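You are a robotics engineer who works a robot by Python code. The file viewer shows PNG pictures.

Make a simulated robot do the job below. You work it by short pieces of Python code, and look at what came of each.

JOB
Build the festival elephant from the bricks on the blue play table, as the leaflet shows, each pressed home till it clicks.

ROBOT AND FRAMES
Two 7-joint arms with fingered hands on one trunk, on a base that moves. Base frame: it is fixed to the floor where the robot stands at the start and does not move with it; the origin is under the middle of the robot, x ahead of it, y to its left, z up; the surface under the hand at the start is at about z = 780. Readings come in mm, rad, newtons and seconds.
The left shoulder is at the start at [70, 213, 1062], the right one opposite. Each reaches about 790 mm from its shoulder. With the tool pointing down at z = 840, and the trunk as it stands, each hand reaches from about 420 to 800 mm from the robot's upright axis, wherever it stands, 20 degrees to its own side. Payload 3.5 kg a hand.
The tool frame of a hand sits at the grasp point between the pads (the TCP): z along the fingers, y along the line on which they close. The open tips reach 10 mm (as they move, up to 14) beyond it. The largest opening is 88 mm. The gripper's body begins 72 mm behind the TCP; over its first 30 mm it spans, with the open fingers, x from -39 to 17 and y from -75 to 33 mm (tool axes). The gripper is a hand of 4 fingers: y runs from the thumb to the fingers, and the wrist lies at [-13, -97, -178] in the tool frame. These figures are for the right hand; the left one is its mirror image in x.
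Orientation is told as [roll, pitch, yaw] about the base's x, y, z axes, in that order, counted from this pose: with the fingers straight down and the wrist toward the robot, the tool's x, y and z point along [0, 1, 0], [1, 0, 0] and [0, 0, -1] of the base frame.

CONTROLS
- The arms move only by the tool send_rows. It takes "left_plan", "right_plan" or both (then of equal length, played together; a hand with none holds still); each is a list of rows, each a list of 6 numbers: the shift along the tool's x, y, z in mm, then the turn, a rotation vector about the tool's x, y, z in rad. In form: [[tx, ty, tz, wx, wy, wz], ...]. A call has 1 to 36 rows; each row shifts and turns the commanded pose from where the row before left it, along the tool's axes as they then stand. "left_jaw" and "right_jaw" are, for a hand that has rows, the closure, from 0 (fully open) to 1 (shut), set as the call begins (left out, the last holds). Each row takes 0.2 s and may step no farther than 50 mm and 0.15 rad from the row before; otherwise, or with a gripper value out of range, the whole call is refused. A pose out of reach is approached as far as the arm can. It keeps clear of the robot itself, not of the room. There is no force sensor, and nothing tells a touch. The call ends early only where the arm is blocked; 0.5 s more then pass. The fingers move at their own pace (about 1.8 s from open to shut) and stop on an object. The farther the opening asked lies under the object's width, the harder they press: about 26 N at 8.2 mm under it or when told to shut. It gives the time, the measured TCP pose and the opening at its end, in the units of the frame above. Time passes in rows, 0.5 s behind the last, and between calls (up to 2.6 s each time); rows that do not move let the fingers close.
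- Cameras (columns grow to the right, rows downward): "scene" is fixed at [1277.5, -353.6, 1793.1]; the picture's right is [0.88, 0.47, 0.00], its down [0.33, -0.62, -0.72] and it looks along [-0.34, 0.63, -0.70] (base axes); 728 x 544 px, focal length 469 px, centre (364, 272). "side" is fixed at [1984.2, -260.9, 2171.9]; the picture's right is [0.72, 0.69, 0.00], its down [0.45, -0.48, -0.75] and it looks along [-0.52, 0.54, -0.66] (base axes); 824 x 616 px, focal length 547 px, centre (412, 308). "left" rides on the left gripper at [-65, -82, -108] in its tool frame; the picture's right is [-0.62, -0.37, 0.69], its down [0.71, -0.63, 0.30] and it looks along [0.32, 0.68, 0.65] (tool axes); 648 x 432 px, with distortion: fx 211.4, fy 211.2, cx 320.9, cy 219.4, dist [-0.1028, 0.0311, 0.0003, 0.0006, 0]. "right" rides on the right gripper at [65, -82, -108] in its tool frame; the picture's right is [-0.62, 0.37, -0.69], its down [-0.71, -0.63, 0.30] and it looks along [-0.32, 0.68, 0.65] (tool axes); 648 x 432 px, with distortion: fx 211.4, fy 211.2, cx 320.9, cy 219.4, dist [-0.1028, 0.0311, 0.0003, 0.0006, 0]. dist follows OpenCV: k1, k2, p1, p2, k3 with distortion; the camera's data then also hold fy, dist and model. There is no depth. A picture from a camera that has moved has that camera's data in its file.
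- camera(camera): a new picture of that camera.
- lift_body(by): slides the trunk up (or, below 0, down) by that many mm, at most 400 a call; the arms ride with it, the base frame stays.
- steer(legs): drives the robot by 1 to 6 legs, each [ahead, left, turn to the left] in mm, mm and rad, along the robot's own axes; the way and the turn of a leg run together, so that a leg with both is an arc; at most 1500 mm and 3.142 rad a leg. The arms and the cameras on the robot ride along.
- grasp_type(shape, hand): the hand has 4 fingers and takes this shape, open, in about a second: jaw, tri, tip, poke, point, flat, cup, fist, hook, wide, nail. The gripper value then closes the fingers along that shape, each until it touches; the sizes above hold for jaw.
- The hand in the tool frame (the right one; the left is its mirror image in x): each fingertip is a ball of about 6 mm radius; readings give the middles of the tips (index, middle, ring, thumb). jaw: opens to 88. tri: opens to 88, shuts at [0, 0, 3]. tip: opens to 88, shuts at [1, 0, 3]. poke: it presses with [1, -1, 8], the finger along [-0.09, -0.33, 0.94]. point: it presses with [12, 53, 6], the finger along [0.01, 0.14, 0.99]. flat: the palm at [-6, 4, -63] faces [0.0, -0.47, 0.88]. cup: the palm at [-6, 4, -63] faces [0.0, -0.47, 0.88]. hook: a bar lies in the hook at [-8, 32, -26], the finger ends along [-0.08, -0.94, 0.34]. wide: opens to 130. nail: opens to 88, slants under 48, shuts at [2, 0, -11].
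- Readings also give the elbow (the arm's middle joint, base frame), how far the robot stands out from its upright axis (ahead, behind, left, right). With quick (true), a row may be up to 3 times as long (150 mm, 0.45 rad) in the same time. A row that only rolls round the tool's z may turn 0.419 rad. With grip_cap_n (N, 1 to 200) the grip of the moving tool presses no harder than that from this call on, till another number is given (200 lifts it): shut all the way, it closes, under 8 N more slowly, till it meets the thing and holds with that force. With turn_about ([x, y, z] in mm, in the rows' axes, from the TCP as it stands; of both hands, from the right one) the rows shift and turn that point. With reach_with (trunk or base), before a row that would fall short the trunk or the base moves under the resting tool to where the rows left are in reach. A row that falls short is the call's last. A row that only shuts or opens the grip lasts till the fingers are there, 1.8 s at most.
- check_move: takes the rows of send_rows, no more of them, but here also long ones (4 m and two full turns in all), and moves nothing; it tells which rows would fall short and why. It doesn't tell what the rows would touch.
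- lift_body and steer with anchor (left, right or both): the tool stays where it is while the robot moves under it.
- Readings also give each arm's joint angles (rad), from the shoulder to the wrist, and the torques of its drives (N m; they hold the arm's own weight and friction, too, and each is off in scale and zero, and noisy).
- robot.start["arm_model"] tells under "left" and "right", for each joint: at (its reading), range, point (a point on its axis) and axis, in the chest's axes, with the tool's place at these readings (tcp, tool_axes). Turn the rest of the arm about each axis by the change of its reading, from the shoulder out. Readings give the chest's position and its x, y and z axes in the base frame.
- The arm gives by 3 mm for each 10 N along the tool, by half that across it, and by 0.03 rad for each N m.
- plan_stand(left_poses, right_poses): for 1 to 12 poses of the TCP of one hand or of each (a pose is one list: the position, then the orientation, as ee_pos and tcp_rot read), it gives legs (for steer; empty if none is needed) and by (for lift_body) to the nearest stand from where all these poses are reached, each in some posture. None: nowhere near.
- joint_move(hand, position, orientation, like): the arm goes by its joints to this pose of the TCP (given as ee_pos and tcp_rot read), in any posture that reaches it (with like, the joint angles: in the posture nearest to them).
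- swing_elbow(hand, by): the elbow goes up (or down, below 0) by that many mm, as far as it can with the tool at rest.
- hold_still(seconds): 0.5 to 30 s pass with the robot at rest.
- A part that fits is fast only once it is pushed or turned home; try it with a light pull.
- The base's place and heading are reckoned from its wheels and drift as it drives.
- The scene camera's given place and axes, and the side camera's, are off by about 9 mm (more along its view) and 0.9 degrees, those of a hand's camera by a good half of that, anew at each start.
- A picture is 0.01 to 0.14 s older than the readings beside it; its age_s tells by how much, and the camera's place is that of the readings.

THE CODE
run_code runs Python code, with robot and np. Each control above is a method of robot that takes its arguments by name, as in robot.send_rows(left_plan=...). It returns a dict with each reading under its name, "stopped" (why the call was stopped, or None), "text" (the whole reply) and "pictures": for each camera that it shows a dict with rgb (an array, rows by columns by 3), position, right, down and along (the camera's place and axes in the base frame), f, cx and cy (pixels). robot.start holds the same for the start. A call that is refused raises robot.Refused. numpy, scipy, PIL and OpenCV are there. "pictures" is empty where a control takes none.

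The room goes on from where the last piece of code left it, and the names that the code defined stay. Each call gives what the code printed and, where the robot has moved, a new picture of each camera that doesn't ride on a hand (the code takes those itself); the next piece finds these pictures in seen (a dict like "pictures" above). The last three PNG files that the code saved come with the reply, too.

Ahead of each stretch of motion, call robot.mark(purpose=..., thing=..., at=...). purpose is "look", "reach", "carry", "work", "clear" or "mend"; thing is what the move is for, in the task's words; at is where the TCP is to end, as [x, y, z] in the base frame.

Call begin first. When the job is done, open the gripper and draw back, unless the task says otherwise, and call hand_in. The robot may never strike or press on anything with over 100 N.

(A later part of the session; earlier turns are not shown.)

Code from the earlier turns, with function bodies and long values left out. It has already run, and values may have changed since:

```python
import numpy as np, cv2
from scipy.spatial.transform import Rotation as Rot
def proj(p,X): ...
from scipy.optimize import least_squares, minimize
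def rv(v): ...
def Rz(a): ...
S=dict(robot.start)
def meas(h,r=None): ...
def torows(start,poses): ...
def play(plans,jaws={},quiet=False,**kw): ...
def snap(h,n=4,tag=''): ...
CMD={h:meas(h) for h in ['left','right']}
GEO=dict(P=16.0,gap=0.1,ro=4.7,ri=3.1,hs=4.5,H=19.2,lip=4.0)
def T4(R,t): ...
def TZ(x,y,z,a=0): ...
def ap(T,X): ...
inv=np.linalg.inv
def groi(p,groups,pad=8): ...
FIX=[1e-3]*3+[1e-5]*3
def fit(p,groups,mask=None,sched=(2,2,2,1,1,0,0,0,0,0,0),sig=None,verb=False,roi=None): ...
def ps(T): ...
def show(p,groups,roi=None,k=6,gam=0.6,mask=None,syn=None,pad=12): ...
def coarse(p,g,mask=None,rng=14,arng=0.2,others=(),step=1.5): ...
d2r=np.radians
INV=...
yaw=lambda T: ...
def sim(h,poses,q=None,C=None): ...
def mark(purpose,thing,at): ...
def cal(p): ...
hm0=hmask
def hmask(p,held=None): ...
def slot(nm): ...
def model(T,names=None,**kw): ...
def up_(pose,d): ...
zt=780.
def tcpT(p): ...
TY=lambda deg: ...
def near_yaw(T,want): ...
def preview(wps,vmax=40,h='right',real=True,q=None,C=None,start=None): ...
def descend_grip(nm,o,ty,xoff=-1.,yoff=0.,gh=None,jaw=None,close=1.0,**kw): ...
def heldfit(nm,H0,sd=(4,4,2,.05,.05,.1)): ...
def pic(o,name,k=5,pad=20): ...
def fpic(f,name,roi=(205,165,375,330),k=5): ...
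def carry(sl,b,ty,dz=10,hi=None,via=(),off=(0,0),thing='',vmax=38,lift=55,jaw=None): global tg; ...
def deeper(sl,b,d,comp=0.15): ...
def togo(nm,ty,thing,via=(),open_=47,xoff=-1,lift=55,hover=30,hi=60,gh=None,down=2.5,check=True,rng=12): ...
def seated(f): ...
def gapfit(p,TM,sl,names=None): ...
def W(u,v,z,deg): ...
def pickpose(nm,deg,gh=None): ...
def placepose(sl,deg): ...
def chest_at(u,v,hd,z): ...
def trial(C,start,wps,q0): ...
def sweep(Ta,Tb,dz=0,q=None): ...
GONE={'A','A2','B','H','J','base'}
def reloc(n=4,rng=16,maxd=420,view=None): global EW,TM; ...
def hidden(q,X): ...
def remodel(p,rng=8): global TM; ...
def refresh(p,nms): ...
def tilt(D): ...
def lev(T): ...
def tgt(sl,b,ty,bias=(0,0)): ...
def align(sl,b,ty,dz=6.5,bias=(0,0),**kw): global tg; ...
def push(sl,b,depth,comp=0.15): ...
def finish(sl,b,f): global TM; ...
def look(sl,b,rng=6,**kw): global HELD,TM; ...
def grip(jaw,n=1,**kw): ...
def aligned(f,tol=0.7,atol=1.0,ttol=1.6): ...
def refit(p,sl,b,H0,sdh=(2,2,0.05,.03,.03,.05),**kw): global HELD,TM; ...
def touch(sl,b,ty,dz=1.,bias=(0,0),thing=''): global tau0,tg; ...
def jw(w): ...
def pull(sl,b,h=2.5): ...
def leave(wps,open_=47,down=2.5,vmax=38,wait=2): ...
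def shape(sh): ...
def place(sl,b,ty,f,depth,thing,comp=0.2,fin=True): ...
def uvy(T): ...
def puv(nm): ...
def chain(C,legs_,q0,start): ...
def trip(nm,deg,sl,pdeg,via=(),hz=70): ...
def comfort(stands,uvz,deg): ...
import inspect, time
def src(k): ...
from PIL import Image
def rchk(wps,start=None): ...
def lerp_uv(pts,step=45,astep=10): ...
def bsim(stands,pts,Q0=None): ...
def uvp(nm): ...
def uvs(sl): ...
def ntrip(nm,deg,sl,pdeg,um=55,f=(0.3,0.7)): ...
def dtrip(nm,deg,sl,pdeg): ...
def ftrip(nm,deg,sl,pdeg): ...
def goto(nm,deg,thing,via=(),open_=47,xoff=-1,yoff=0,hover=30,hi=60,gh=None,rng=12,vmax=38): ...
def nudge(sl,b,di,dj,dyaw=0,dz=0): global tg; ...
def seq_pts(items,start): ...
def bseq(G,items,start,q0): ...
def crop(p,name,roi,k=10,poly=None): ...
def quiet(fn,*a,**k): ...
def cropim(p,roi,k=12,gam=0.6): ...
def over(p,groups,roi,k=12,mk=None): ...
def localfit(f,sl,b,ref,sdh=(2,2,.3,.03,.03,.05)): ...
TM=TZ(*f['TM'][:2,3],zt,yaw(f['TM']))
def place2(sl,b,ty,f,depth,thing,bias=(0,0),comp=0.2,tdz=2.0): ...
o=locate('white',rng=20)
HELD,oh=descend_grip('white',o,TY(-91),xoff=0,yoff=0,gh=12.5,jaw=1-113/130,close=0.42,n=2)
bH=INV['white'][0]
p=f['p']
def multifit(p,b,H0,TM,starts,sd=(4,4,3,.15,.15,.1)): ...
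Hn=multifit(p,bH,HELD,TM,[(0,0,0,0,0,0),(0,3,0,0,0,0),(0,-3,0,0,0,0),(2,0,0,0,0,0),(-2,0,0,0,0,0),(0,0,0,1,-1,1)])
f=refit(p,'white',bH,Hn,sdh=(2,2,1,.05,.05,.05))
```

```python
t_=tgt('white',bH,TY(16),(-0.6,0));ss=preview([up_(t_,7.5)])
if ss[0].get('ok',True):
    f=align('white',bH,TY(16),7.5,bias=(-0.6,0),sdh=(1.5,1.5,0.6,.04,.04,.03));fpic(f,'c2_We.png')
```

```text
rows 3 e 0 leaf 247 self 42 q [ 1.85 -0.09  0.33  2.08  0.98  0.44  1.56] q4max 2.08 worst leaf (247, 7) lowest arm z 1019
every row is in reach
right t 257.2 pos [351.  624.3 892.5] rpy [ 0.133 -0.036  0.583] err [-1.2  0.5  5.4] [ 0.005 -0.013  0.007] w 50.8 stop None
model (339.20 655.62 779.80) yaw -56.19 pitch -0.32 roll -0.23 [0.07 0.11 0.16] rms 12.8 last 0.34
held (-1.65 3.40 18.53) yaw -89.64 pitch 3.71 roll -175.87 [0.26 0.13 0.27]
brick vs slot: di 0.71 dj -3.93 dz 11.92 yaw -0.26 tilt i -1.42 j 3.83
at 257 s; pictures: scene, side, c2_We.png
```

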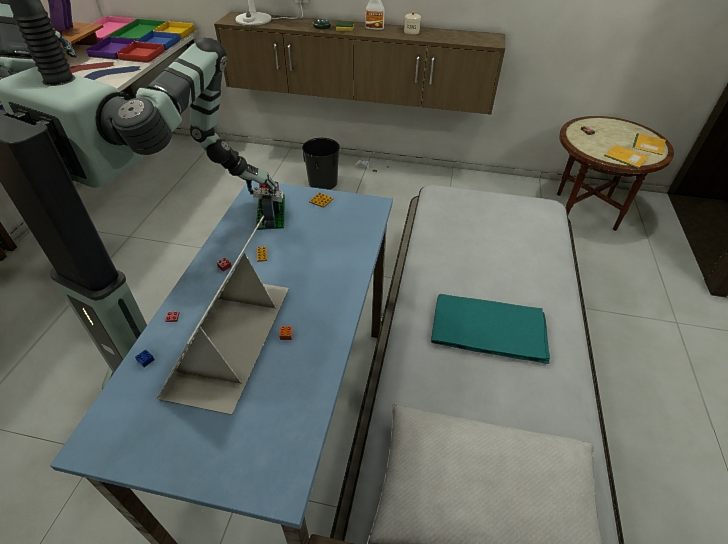

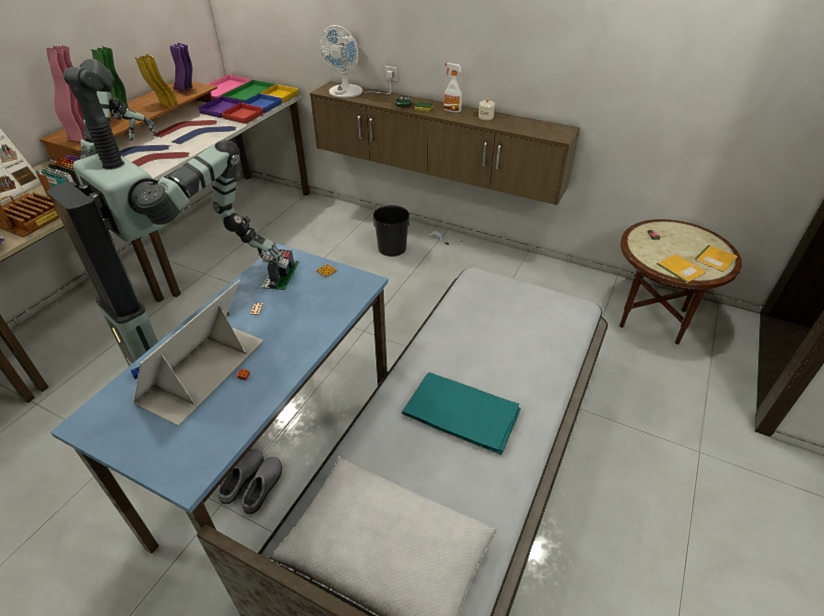

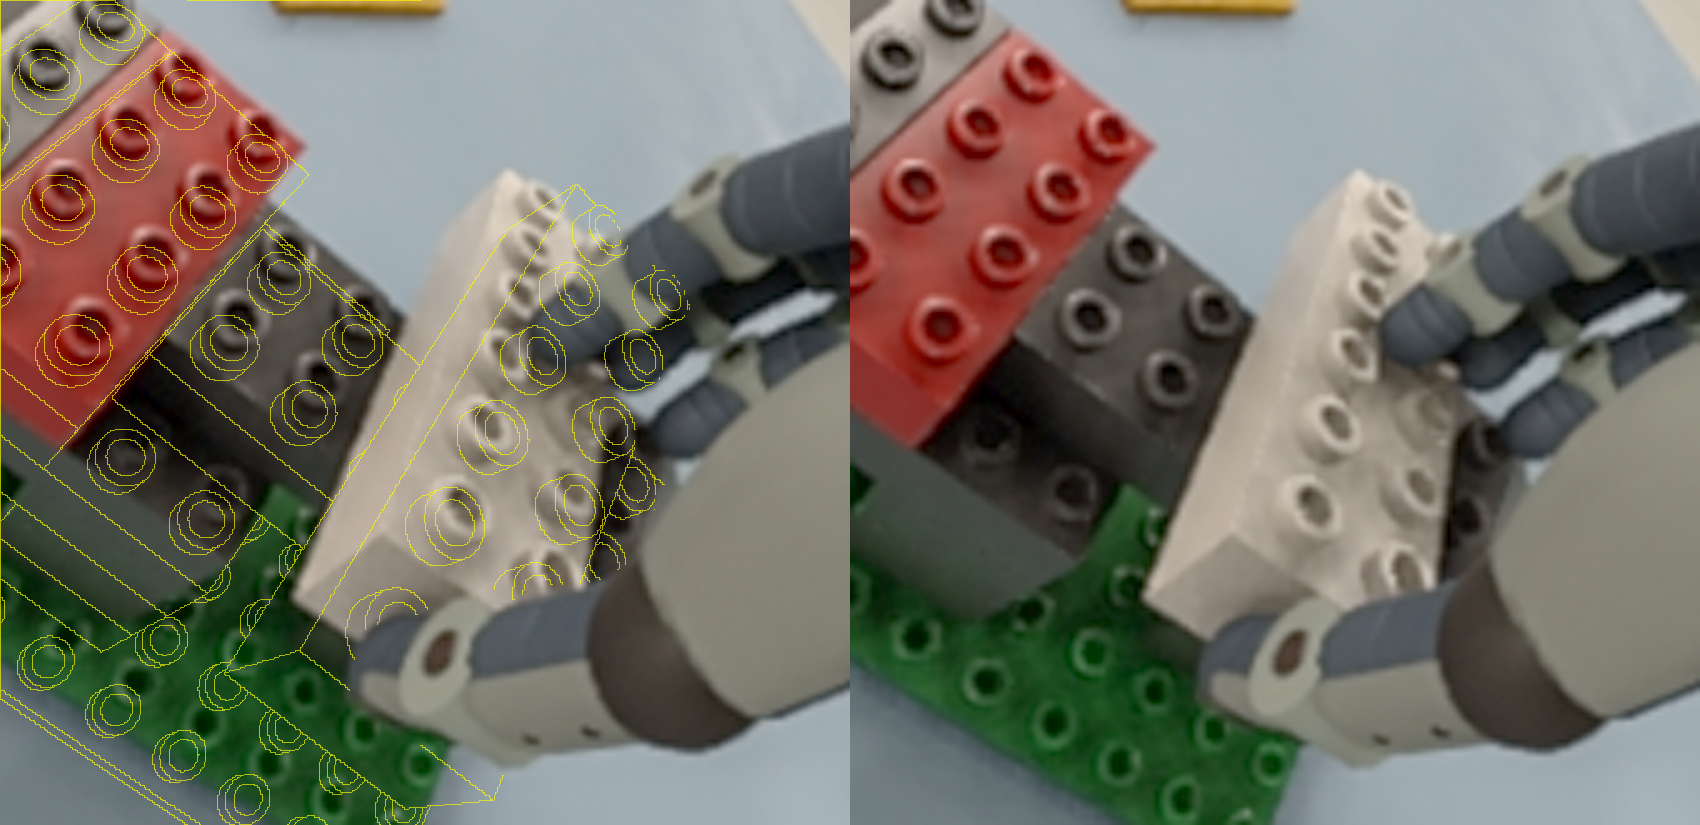

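```python
p=f['p'];print(S['right_fingertips'],S['right_width'],S['right_joint torques'])
Image.fromarray(cropim(p,(150,130,430,400),5,0.7)).save('c2_Wm1.png')
pS=snap('scene',6,'m');pD=snap('side',6,'m')
Image.fromarray(np.hstack([cropim(pS,(235,165,305,240),10,0.7),cropim(pD,(245,225,315,300),10,0.7)])).save('c2_Wm2.png')
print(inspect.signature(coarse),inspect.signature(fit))
```

```text
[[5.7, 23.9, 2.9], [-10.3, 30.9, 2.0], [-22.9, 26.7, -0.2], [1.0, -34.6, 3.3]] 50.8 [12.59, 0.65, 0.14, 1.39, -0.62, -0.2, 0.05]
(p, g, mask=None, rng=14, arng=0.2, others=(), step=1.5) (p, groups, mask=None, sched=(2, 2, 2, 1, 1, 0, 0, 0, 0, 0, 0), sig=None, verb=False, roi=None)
at 257 s; pictures: c2_Wm1.png, c2_Wm2.png
```

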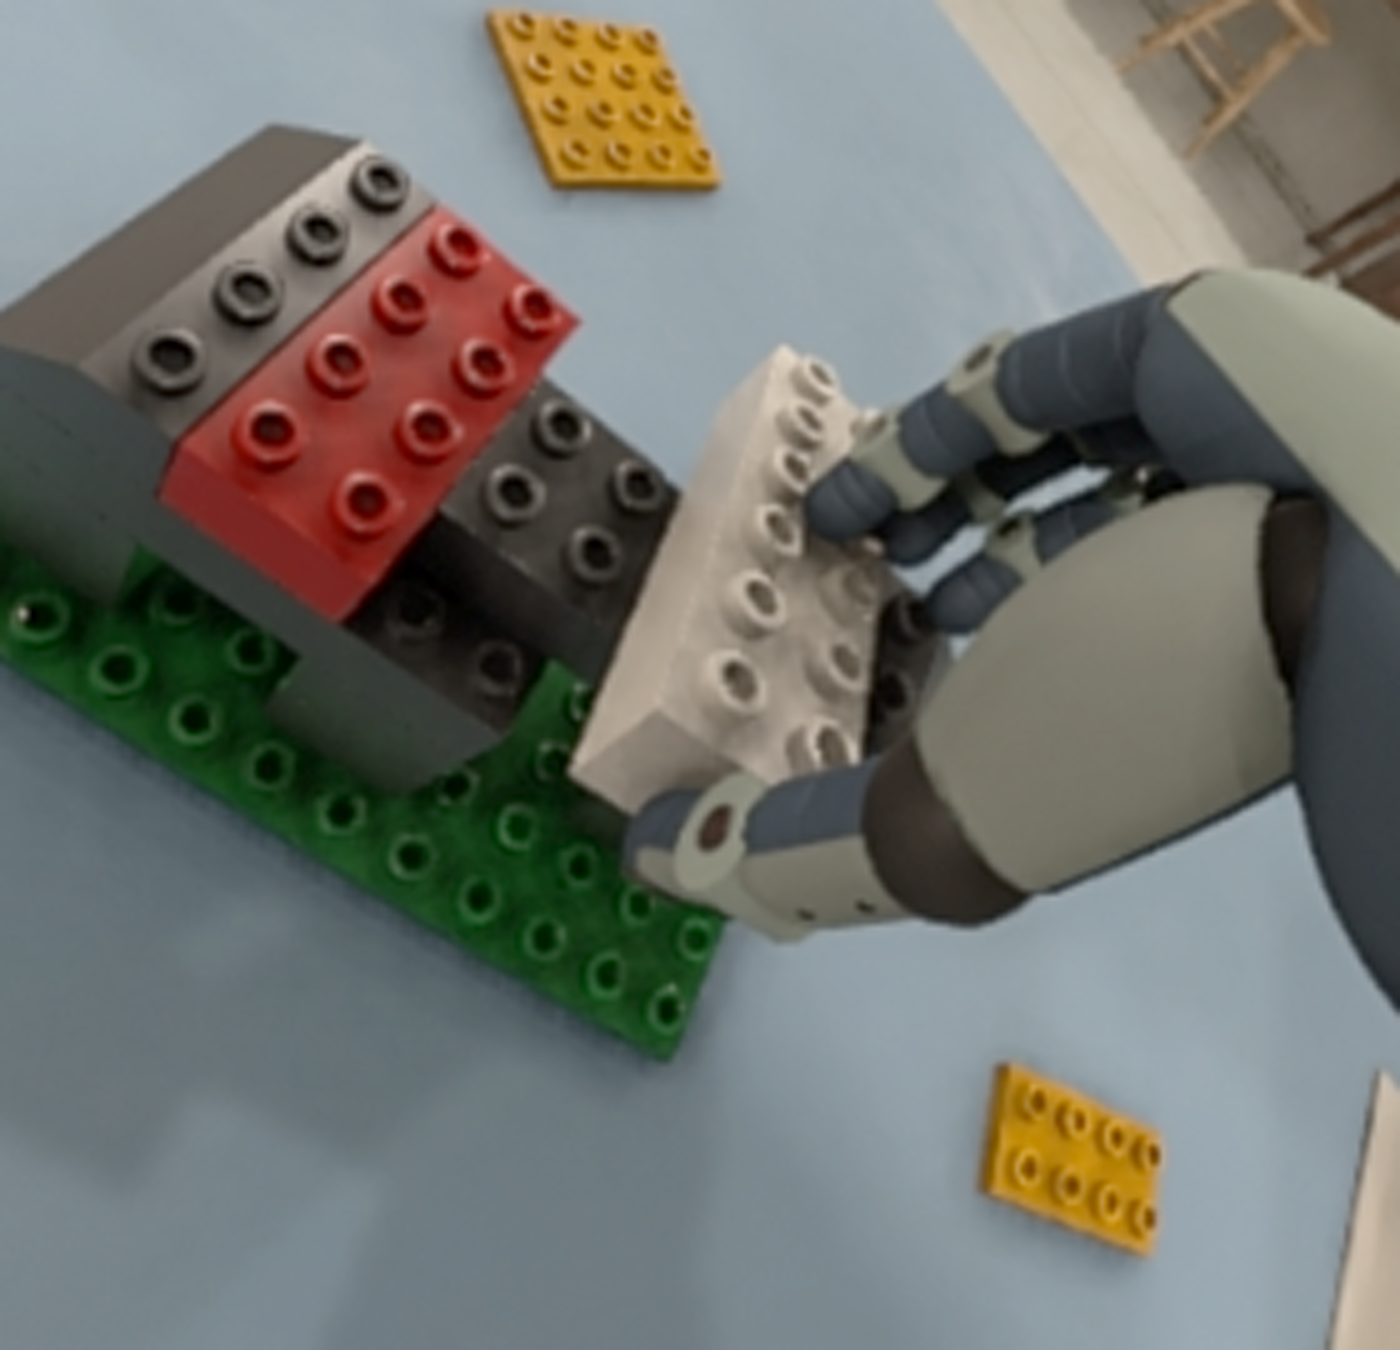

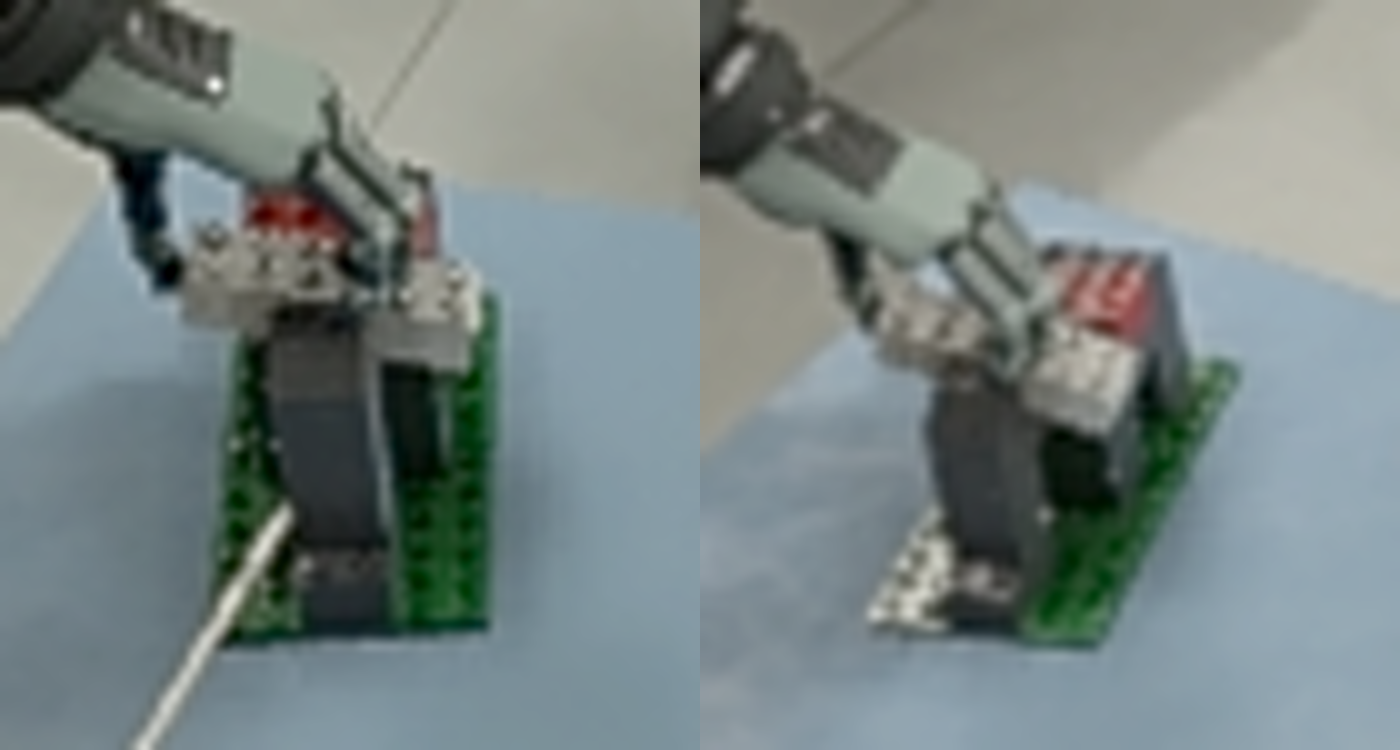

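```python
p=snap('right',6,'mishap');q=cal(p);Tt=tcpT(p)
mk=hmask(p).copy()
def Z5(pts): return np.array(pts,float)/5+[150,130]
fing=Z5([(800,500),(830,455),(870,410),(980,325),(1200,260),(1400,330),(1400,1000),(1020,900),(780,945),(620,870),(630,805),(750,770),(870,755),(915,730),(950,640),(915,610),(880,570),(830,548)])
mk[:]=0;cv2.fillPoly(mk,[np.round(fing).astype(np.int32)],1);mk=cv2.dilate(mk,np.ones((3,3),np.uint8));mk[:,430:]=1
wp_=Z5([(570,775),(725,405),(785,340),(885,410),(885,570),(865,760),(640,815)]);mkw=mk.copy();cv2.fillPoly(mkw,[np.round(wp_).astype(np.int32)],1);mkw=cv2.dilate(mkw,np.ones((3,3),np.uint8))
res=[]
for da in (0,3,6):
    g=model(TZ(*TM[:2,3],zt,yaw(TM)+d2r(da)),sd=[10,10,3,.02,.02,.1]);coarse(q,g,mkw,rng=14,arng=0.06,step=1.5);i=fit(q,[g],mkw,sched=(2,1,1,0,0,0,0,0,0));res.append((i['rms'],g));print(ps(g['T']),i['rms'],i['last'])
gM=min(res,key=lambda x:x[0])[1]
# white: corners by hand, then refine
Pw=GEO['P'];hx,hy,Hh=3*Pw-.25,Pw-.25,GEO['H']
print(bH)
obj=np.array([[-hx,hy,0],[-hx,hy,Hh],[hx,hy,Hh],[hx,hy,0],[-2.5*Pw,Pw/2,Hh+4.15],[-1.5*Pw,Pw/2,Hh+4.15],[-.5*Pw,Pw/2,Hh+4.15],[2.5*Pw,Pw/2,Hh+4.15],[-1.5*Pw,-Pw/2,Hh+4.15],[-2.5*Pw,-Pw/2,Hh+4.15]])
px=Z5([(570,772),(660,708),(785,343),(724,408),(740,683),(762,600),(781,527),(822,380),(845,664),(828,745)])-0.4
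T0=gM['T']@slot('white')@TZ(0,0,8,np.pi/2)
def rs(x): T=T0@T4(rv(x[:3]),x[3:]) if False else T0@np.block([[rv(x[:3]),x[3:,None]],[np.zeros((1,3)),np.ones((1,1))]]);return (np.array(proj(q,ap(T,obj)))-px).ravel()
s=least_squares(rs,np.zeros(6));print(np.abs(s.fun).max());x=s.x;Tw=T0@np.block([[rv(x[:3]),x[3:,None]],[np.zeros((1,3)),np.ones((1,1))]])
gW=dict(b=[bH],T=Tw,sd=[5,5,5,.1,.1,.1]);i=fit(q,[gM,gW],mk,sched=(1,1,0,0,0,0,0,0));print(i['rms'],i['last'],ps(gM['T']))
D=inv(gM['T']@slot('white'))@gW['T'];print('white in slot',D[:3,3].round(2),np.degrees(Rot.from_matrix(D[:3,:3]@Rz(-np.pi/2)).as_rotvec()).round(2))
print('tips in slot',ap(inv(gM['T']@slot('white'))@Tt,np.array(S['right_fingertips'])).round(1))
print('tips in white',ap(inv(gW['T'])@Tt,np.array(S['right_fingertips'])).round(1))
print('tcp in slot',(inv(gM['T']@slot('white'))@Tt).round(3))
r2=show(q,[gM,gW],roi=(150,150,370,350),k=6,mask=mk);r2=r2[0] if isinstance(r2,(tuple,list)) else r2;Image.fromarray(r2.astype(np.uint8)).save('c2_Wm3.png')
```

```text
(341.90 659.83 781.30) yaw -52.87 pitch -0.05 roll 0.05 5.474695326910105 0.030030074842565282
(341.92 659.83 781.30) yaw -52.88 pitch -0.06 roll 0.06 5.451210110391773 0.013572313805010297
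(341.92 659.83 781.29) yaw -52.87 pitch -0.05 roll 0.06 5.452235034120797 0.017618655186152514
{'nx': 6, 'ny': 2, 'h': 1.0, 'slope': 0, 'T': array([[1., 0., 0., 0.],
       [0., 1., 0., 0.],
       [0., 0., 1., 0.],
       [0., 0., 0., 1.]]), 'studs': True, 'hmm': None}
0.7936450093561689
5.863921698955301 0.010640746295430617 (341.93 659.84 781.32) yaw -52.88 pitch -0.05 roll 0.07
white in slot [-0.03  0.55  4.2 ] [-15.81   0.88   1.14]
tips in slot [[ -2.2  10.2  27.7]
 [ 14.2  16.2  26.7]
 [ 26.7  11.2  27.1]
 [ -1.4 -48.4  24.7]]
tips in white [[  3.    2.4  25.3]
 [  8.6 -14.1  26.1]
 [  3.4 -26.5  25.3]
 [-52.6   2.6   6.4]]
tcp in slot [[ -0.989   0.065  -0.131   2.308]
 [  0.06    0.997   0.043 -14.069]
 [  0.133   0.035  -0.99   29.033]
 [  0.      0.      0.      1.   ]]
at 257 s; pictures: c2_Wm3.png
```

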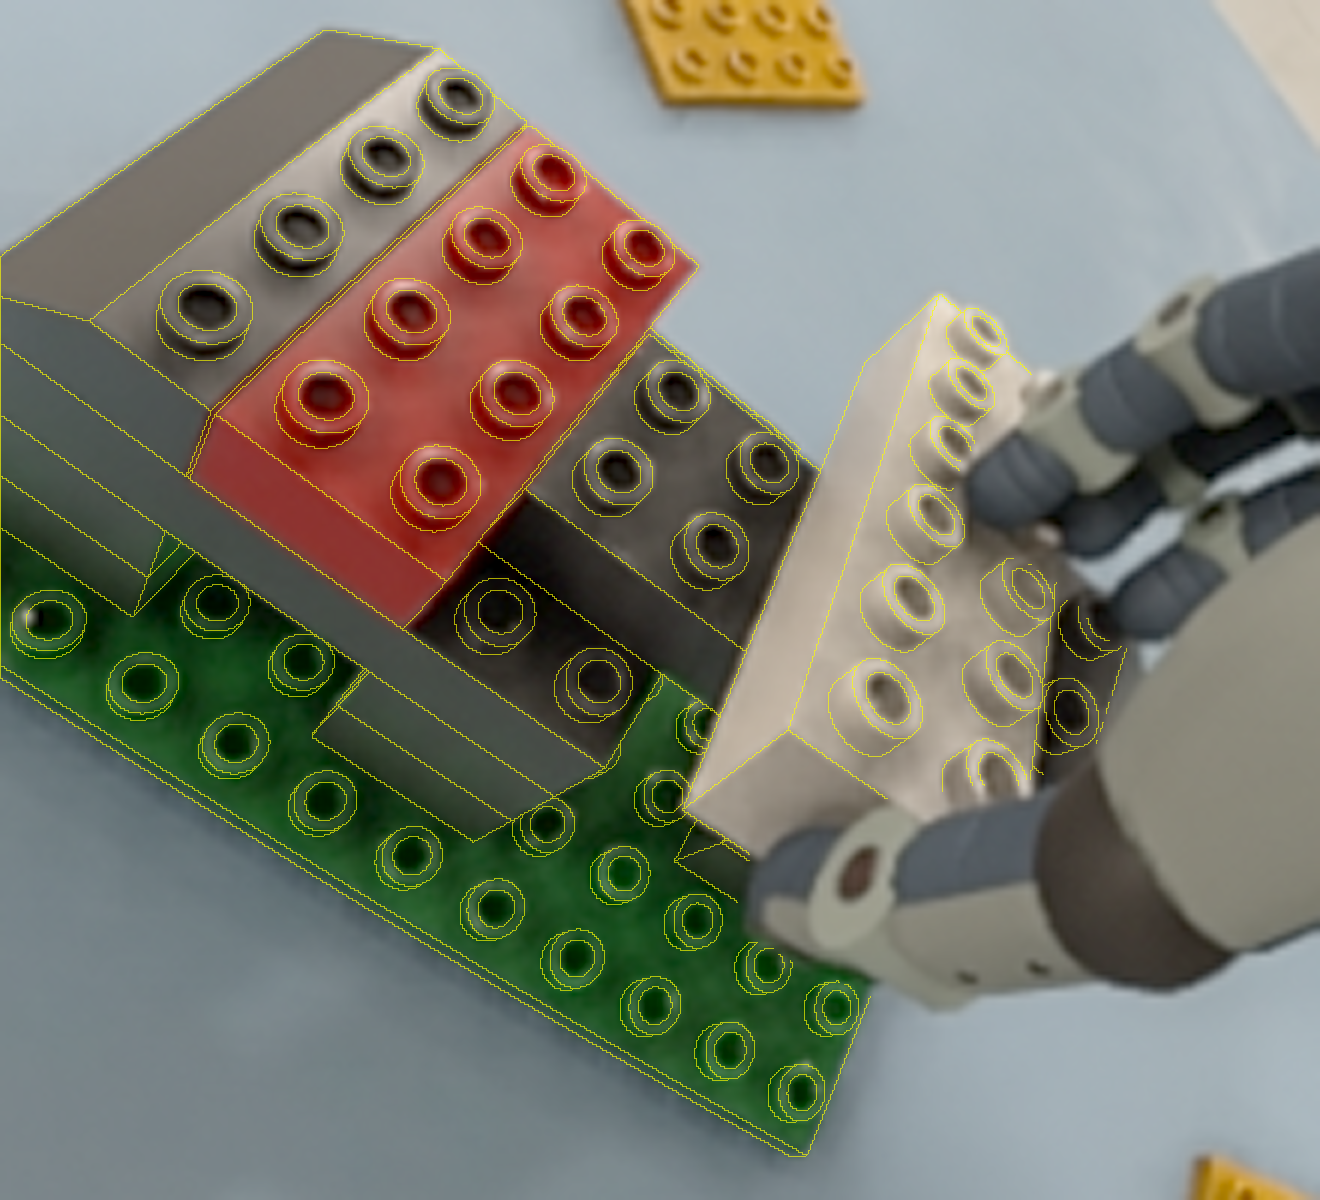

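```python
TM=TZ(*gM['T'][:2,3],gM['T'][2,3],yaw(gM['T']));Ts=gM['T']@slot('white');piv=ap(Ts,np.array([0,15.55,0.]));ax=Ts[:3,0]
def rock(c,a): R=rv(ax*d2r(a));return piv+R@(c[0]-piv),R@c[1]
c0=CMD['right'];print(c0[0]-meas('right')[0])
P=[rock(c0,a) for a in np.linspace(0,15.5,9)[1:]]
ss=sim('right',P);print([(round(o_['e']),round(o_['self'])) for o_ in ss],ss[-1]['q'].round(2))
print(robot.check_move(right_plan=torows(c0,P))['text'].split('\n')[0])
for a in (8,15.5):
    c=rock(meas('right'),a);Tn=np.eye(4);Tn[:3,:3]=c[1];Tn[:3,3]=c[0];print(a,ap(inv(Ts)@Tn,np.array(S['right_fingertips'])).round(1).tolist())
```

```text
[ 1.16869832 -0.51426468 -5.41691142]
[(0, 39), (0, 35), (0, 32), (0, 29), (0, 26), (0, 23), (0, 20), (0, 18)] [ 1.65 -0.34  0.3   1.96  1.29  0.35  1.88]
every row is in reach
8 [[-2.2, 6.4, 26.7], [14.2, 12.5, 26.6], [26.7, 7.5, 26.2], [-1.4, -51.2, 15.6]]
15.5 [[-2.2, 3.0, 25.3], [14.2, 9.0, 26.0], [26.7, 4.1, 25.0], [-1.4, -52.6, 6.7]]
at 257 s; pictures: scene, side
```

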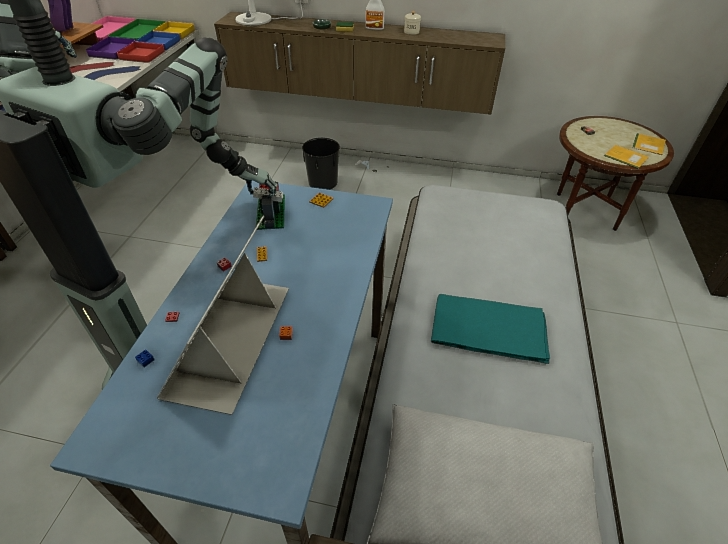

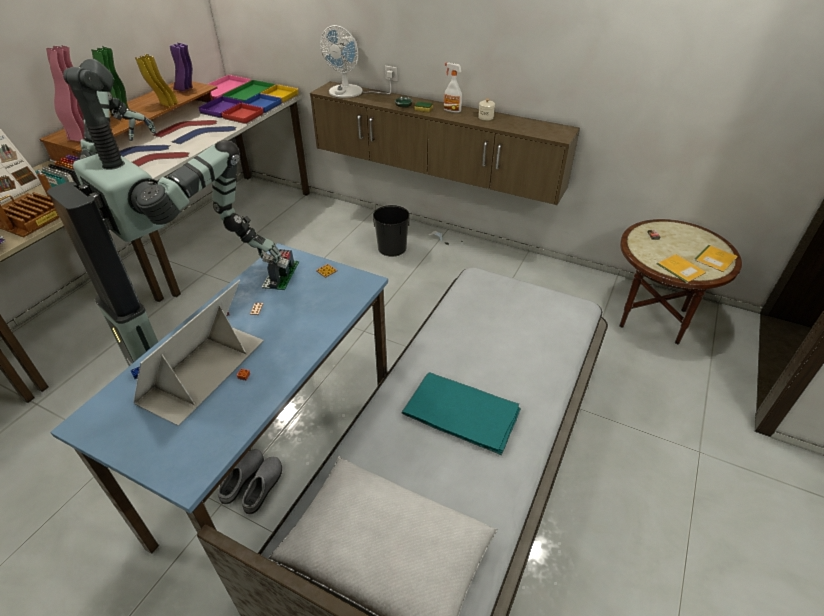

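```python
def wfit(tag,name):
    global gM,gW,q,p,Tt
    p=snap('right',5,tag);q=cal(p);Tt=tcpT(p);m=hm0(p)|mk
    gM=model(gM['T'],sd=[10,10,3,.02,.02,.1]);gW=dict(b=[bH],T=Tt@Hw,sd=[4,4,4,.1,.1,.1])
    coarse(q,gM,m,rng=5,arng=0.04,others=[gW],step=1.)
    for sc in ((2,1,1,1),(0,)*6): i=fit(q,[gM,gW],m,sched=sc)
    D=inv(gM['T']@slot('white'))@gW['T'];print('rms %.1f last %.2f'%(i['rms'],i['last']),ps(gM['T']));print('white in slot',D[:3,3].round(2),np.degrees(Rot.from_matrix(D[:3,:3]@Rz(-np.pi/2)).as_rotvec()).round(2))
    print('tips in white',ap(inv(gW['T'])@Tt,np.array(S['right_fingertips'])).round(1).tolist())
    r2=show(q,[gM,gW],roi=(190,160,370,340),k=5,mask=m);r2=r2[0] if isinstance(r2,(tuple,list)) else r2;Image.fromarray(np.hstack([r2,cropim(p,(190,160,370,340),5)]).astype(np.uint8)).save(name)
    return D
Hw=inv(Tt)@gW['T']
mark('mend','white 2x6 brick (ears): rock it down flat',P[-1][0])
r=play({'right':P[:4]});print(S['right_fingertips'])
D=wfit('rock1','c2_Wm4.png')
```

```text
right t 258.5 pos [350.  622.2 889. ] rpy [ 0.151 -0.168  0.584] err [0.2 0.2 6. ] [ 0.011 -0.006  0.009] w 51.2 stop None
[[5.7, 23.9, 2.9], [-10.3, 30.9, 2.0], [-23.1, 29.1, -0.1], [1.3, -37.1, 3.2]]
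rms 7.3 last 0.26 (342.25 659.83 781.64) yaw -52.97 pitch 0.09 roll -0.08
white in slot [-0.24 -0.17  3.13] [-10.56   5.64   0.03]
tips in white [[3.2, 3.8, 24.9], [9.2, -12.4, 27.4], [6.5, -25.3, 28.0], [-53.8, 1.6, 3.0]]
at 258 s; pictures: scene, side, c2_Wm4.png
```

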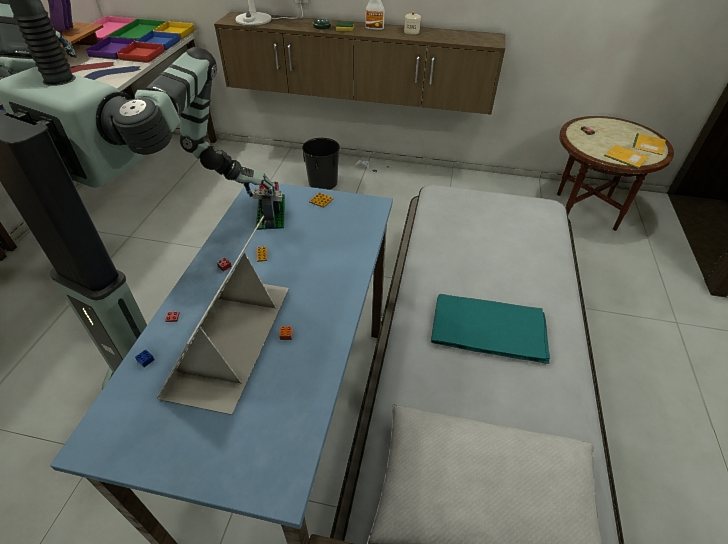

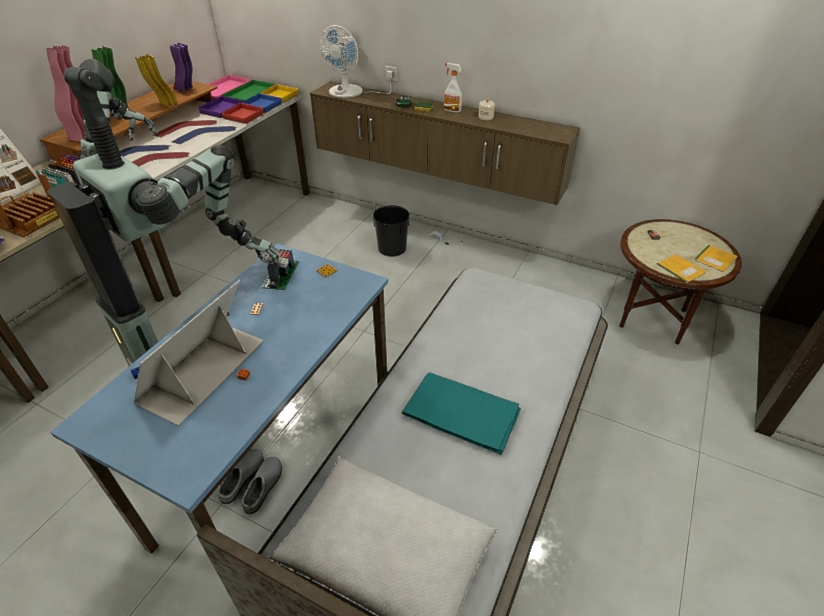

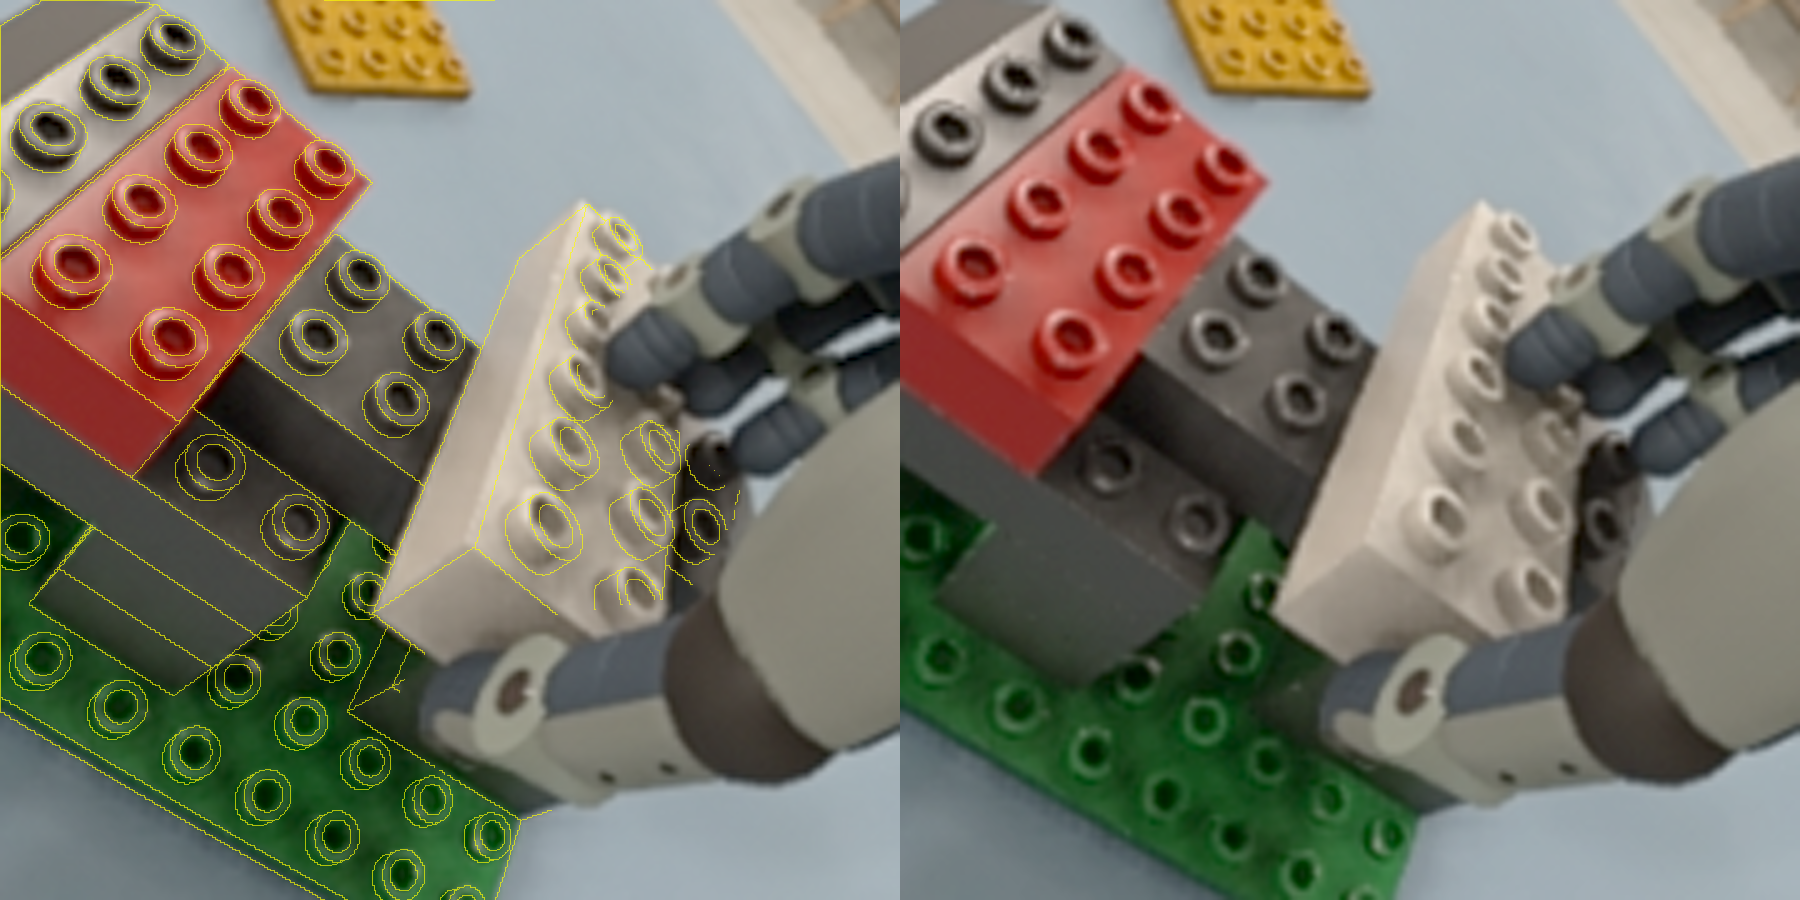

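```python
m=hm0(p)|mk
px=np.array([(1272,611),(1366,545),(1482,201),(1416,262),(1447,520),(1463,443),(1481,377),(1519,233),(1545,507),(1538,592)],float);px=(px-[900,0])/5+[190,160]-0.4
T0=gW['T'].copy();s=least_squares(rs,np.zeros(6));print(np.abs(s.fun).max());x=s.x;Tw=T0@np.block([[rv(x[:3]),x[3:,None]],[np.zeros((1,3)),np.ones((1,1))]])
gW=dict(b=[bH],T=Tw,sd=[5,5,5,.1,.1,.1])
for sc in ((1,1,0,0,0),(0,)*6): i=fit(q,[gM,gW],mk,sched=sc)
D=inv(gM['T']@slot('white'))@gW['T'];print('rms %.1f last %.2f'%(i['rms'],i['last']),ps(gM['T']));print('white in slot',D[:3,3].round(2),np.degrees(Rot.from_matrix(D[:3,:3]@Rz(-np.pi/2)).as_rotvec()).round(2))
print('tips in white',ap(inv(gW['T'])@Tt,np.array(S['right_fingertips'])).round(1).tolist())
print('tips in slot',ap(inv(gM['T']@slot('white'))@Tt,np.array(S['right_fingertips'])).round(1).tolist())
r2=show(q,[gM,gW],roi=(240,190,350,310),k=8,mask=mk);r2=r2[0] if isinstance(r2,(tuple,list)) else r2;Image.fromarray(np.hstack([r2,cropim(p,(240,190,350,310),8)]).astype(np.uint8)).save('c2_Wm5.png')
print(S['right_joint torques'])
```

```text
0.592868818988336
rms 6.1 last 0.01 (342.25 659.84 781.63) yaw -52.96 pitch 0.10 roll -0.08
white in slot [-0.04  0.01  3.52] [-10.69   1.85   0.46]
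tips in white [[3.1, 2.3, 24.7], [9.0, -14.1, 26.1], [6.3, -26.9, 25.9], [-53.9, 1.7, 2.6]]
tips in slot [[-1.6, 7.6, 27.3], [14.7, 13.7, 27.0], [27.6, 11.1, 26.9], [-1.1, -52.5, 16.1]]
[12.8, 0.21, 0.55, 1.86, -0.46, -0.09, 0.13]
at 258 s; pictures: c2_Wm5.png
```

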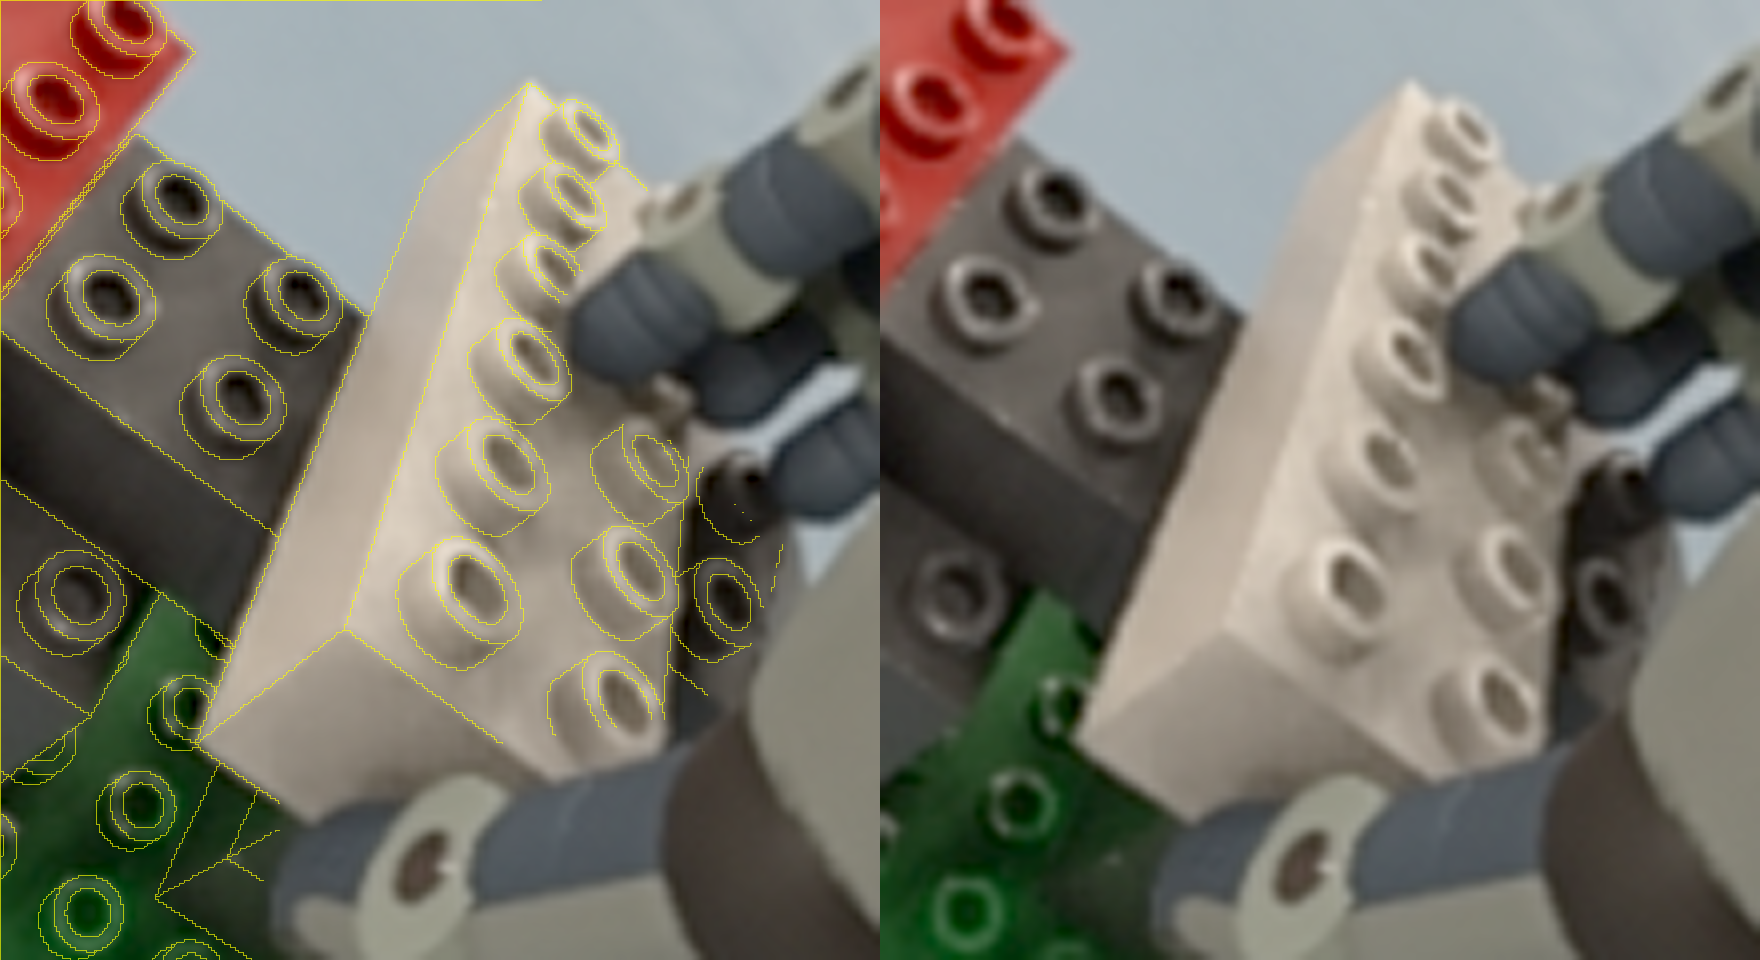

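```python
Ts=gM['T']@slot('white');c=CMD['right'];P=[(c[0]+Ts[:3,:3]@(np.array([-0.5,-6,-1.])*t),c[1]) for t in (1/3,2/3,1)]
Hw=inv(Tt)@Ts@TZ(0,0,2,np.pi/2);Hw[1,3]+=5
mark('mend','white 2x6 brick (ears): tip it flat',P[-1][0])
r=play({'right':P});print(S['right_fingertips'])
def wfit2(tag,name,starts):
    global gM,gW,q,p,Tt
    p=snap('right',5,tag);q=cal(p);Tt=tcpT(p);m=hm0(p)|mk;res=[]
    gM=model(gM['T'],sd=[10,10,3,.02,.02,.1]);g0=dict(b=[bH],T=gM['T']@slot('white')@TZ(0,0,2,np.pi/2),sd=FIX)
    coarse(q,gM,m,rng=5,arng=0.04,others=[g0],step=1.);g0['T']=gM['T']@slot('white')@TZ(0,0,2,np.pi/2);fit(q,[gM,g0],m,sched=(1,1,0,0))
    for a,z in starts:
        Dm=np.eye(4);Dm[:3,:3]=rv(np.radians([a,0,0]));Dm[2,3]=z
        g=dict(b=[bH],T=gM['T']@slot('white')@Dm@TZ(0,0,0,np.pi/2),sd=[4,4,4,.1,.1,.1]);g1=model(gM['T'],sd=FIX)
        for sc in ((1,1,1),(0,)*6): i=fit(q,[g1,g],m,sched=sc,roi=groi(q,[g],8))
        res.append((i['rms'],g));print('  start',a,z,'rms %.2f last %.2f'%(i['rms'],i['last']))
    gW=min(res,key=lambda x:x[0])[1];i=fit(q,[gM,gW],m,sched=(0,)*5)
    D=inv(gM['T']@slot('white'))@gW['T'];print('rms %.1f last %.2f'%(i['rms'],i['last']),ps(gM['T']));print('white in slot',D[:3,3].round(2),np.degrees(Rot.from_matrix(D[:3,:3]@Rz(-np.pi/2)).as_rotvec()).round(2))
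    print('tips in slot',ap(inv(gM['T']@slot('white'))@Tt,np.array(S['right_fingertips'])).round(1).tolist())
    r2=show(q,[gM,gW],roi=(210,170,360,330),k=6,mask=m);r2=r2[0] if isinstance(r2,(tuple,list)) else r2;Image.fromarray(np.hstack([r2,cropim(p,(210,170,360,330),6)]).astype(np.uint8)).save(name)
    return D
D=wfit2('rock2','c2_Wm6.png',[(-9,3.3),(-4,2.5),(0,0.5)])
```

```text
right t 259.6 pos [347.4 619.9 888.5] rpy [ 0.147 -0.174  0.578] err [2.6 1.1 6.5] [ 0.011 -0.013  0.003] w 52.4 stop None
[[5.4, 26.1, 2.7], [-9.7, 33.5, 2.6], [-22.6, 30.9, 0.2], [1.1, -34.6, 2.8]]
  start -9 3.3 rms 6.93 last 0.02
  start -4 2.5 rms 13.21 last 0.16
  start 0 0.5 rms 12.95 last 0.26
rms 6.1 last 0.01 (342.01 658.87 781.79) yaw -53.15 pitch -0.01 roll -0.14
white in slot [-0.08 -0.09  3.21] [-9.76  1.96  0.38]
tips in slot [[-1.2, 7.0, 27.3], [14.2, 13.7, 26.5], [27.1, 10.2, 26.5], [-0.9, -52.8, 15.9]]
at 260 s; pictures: scene, side, c2_Wm6.png
```

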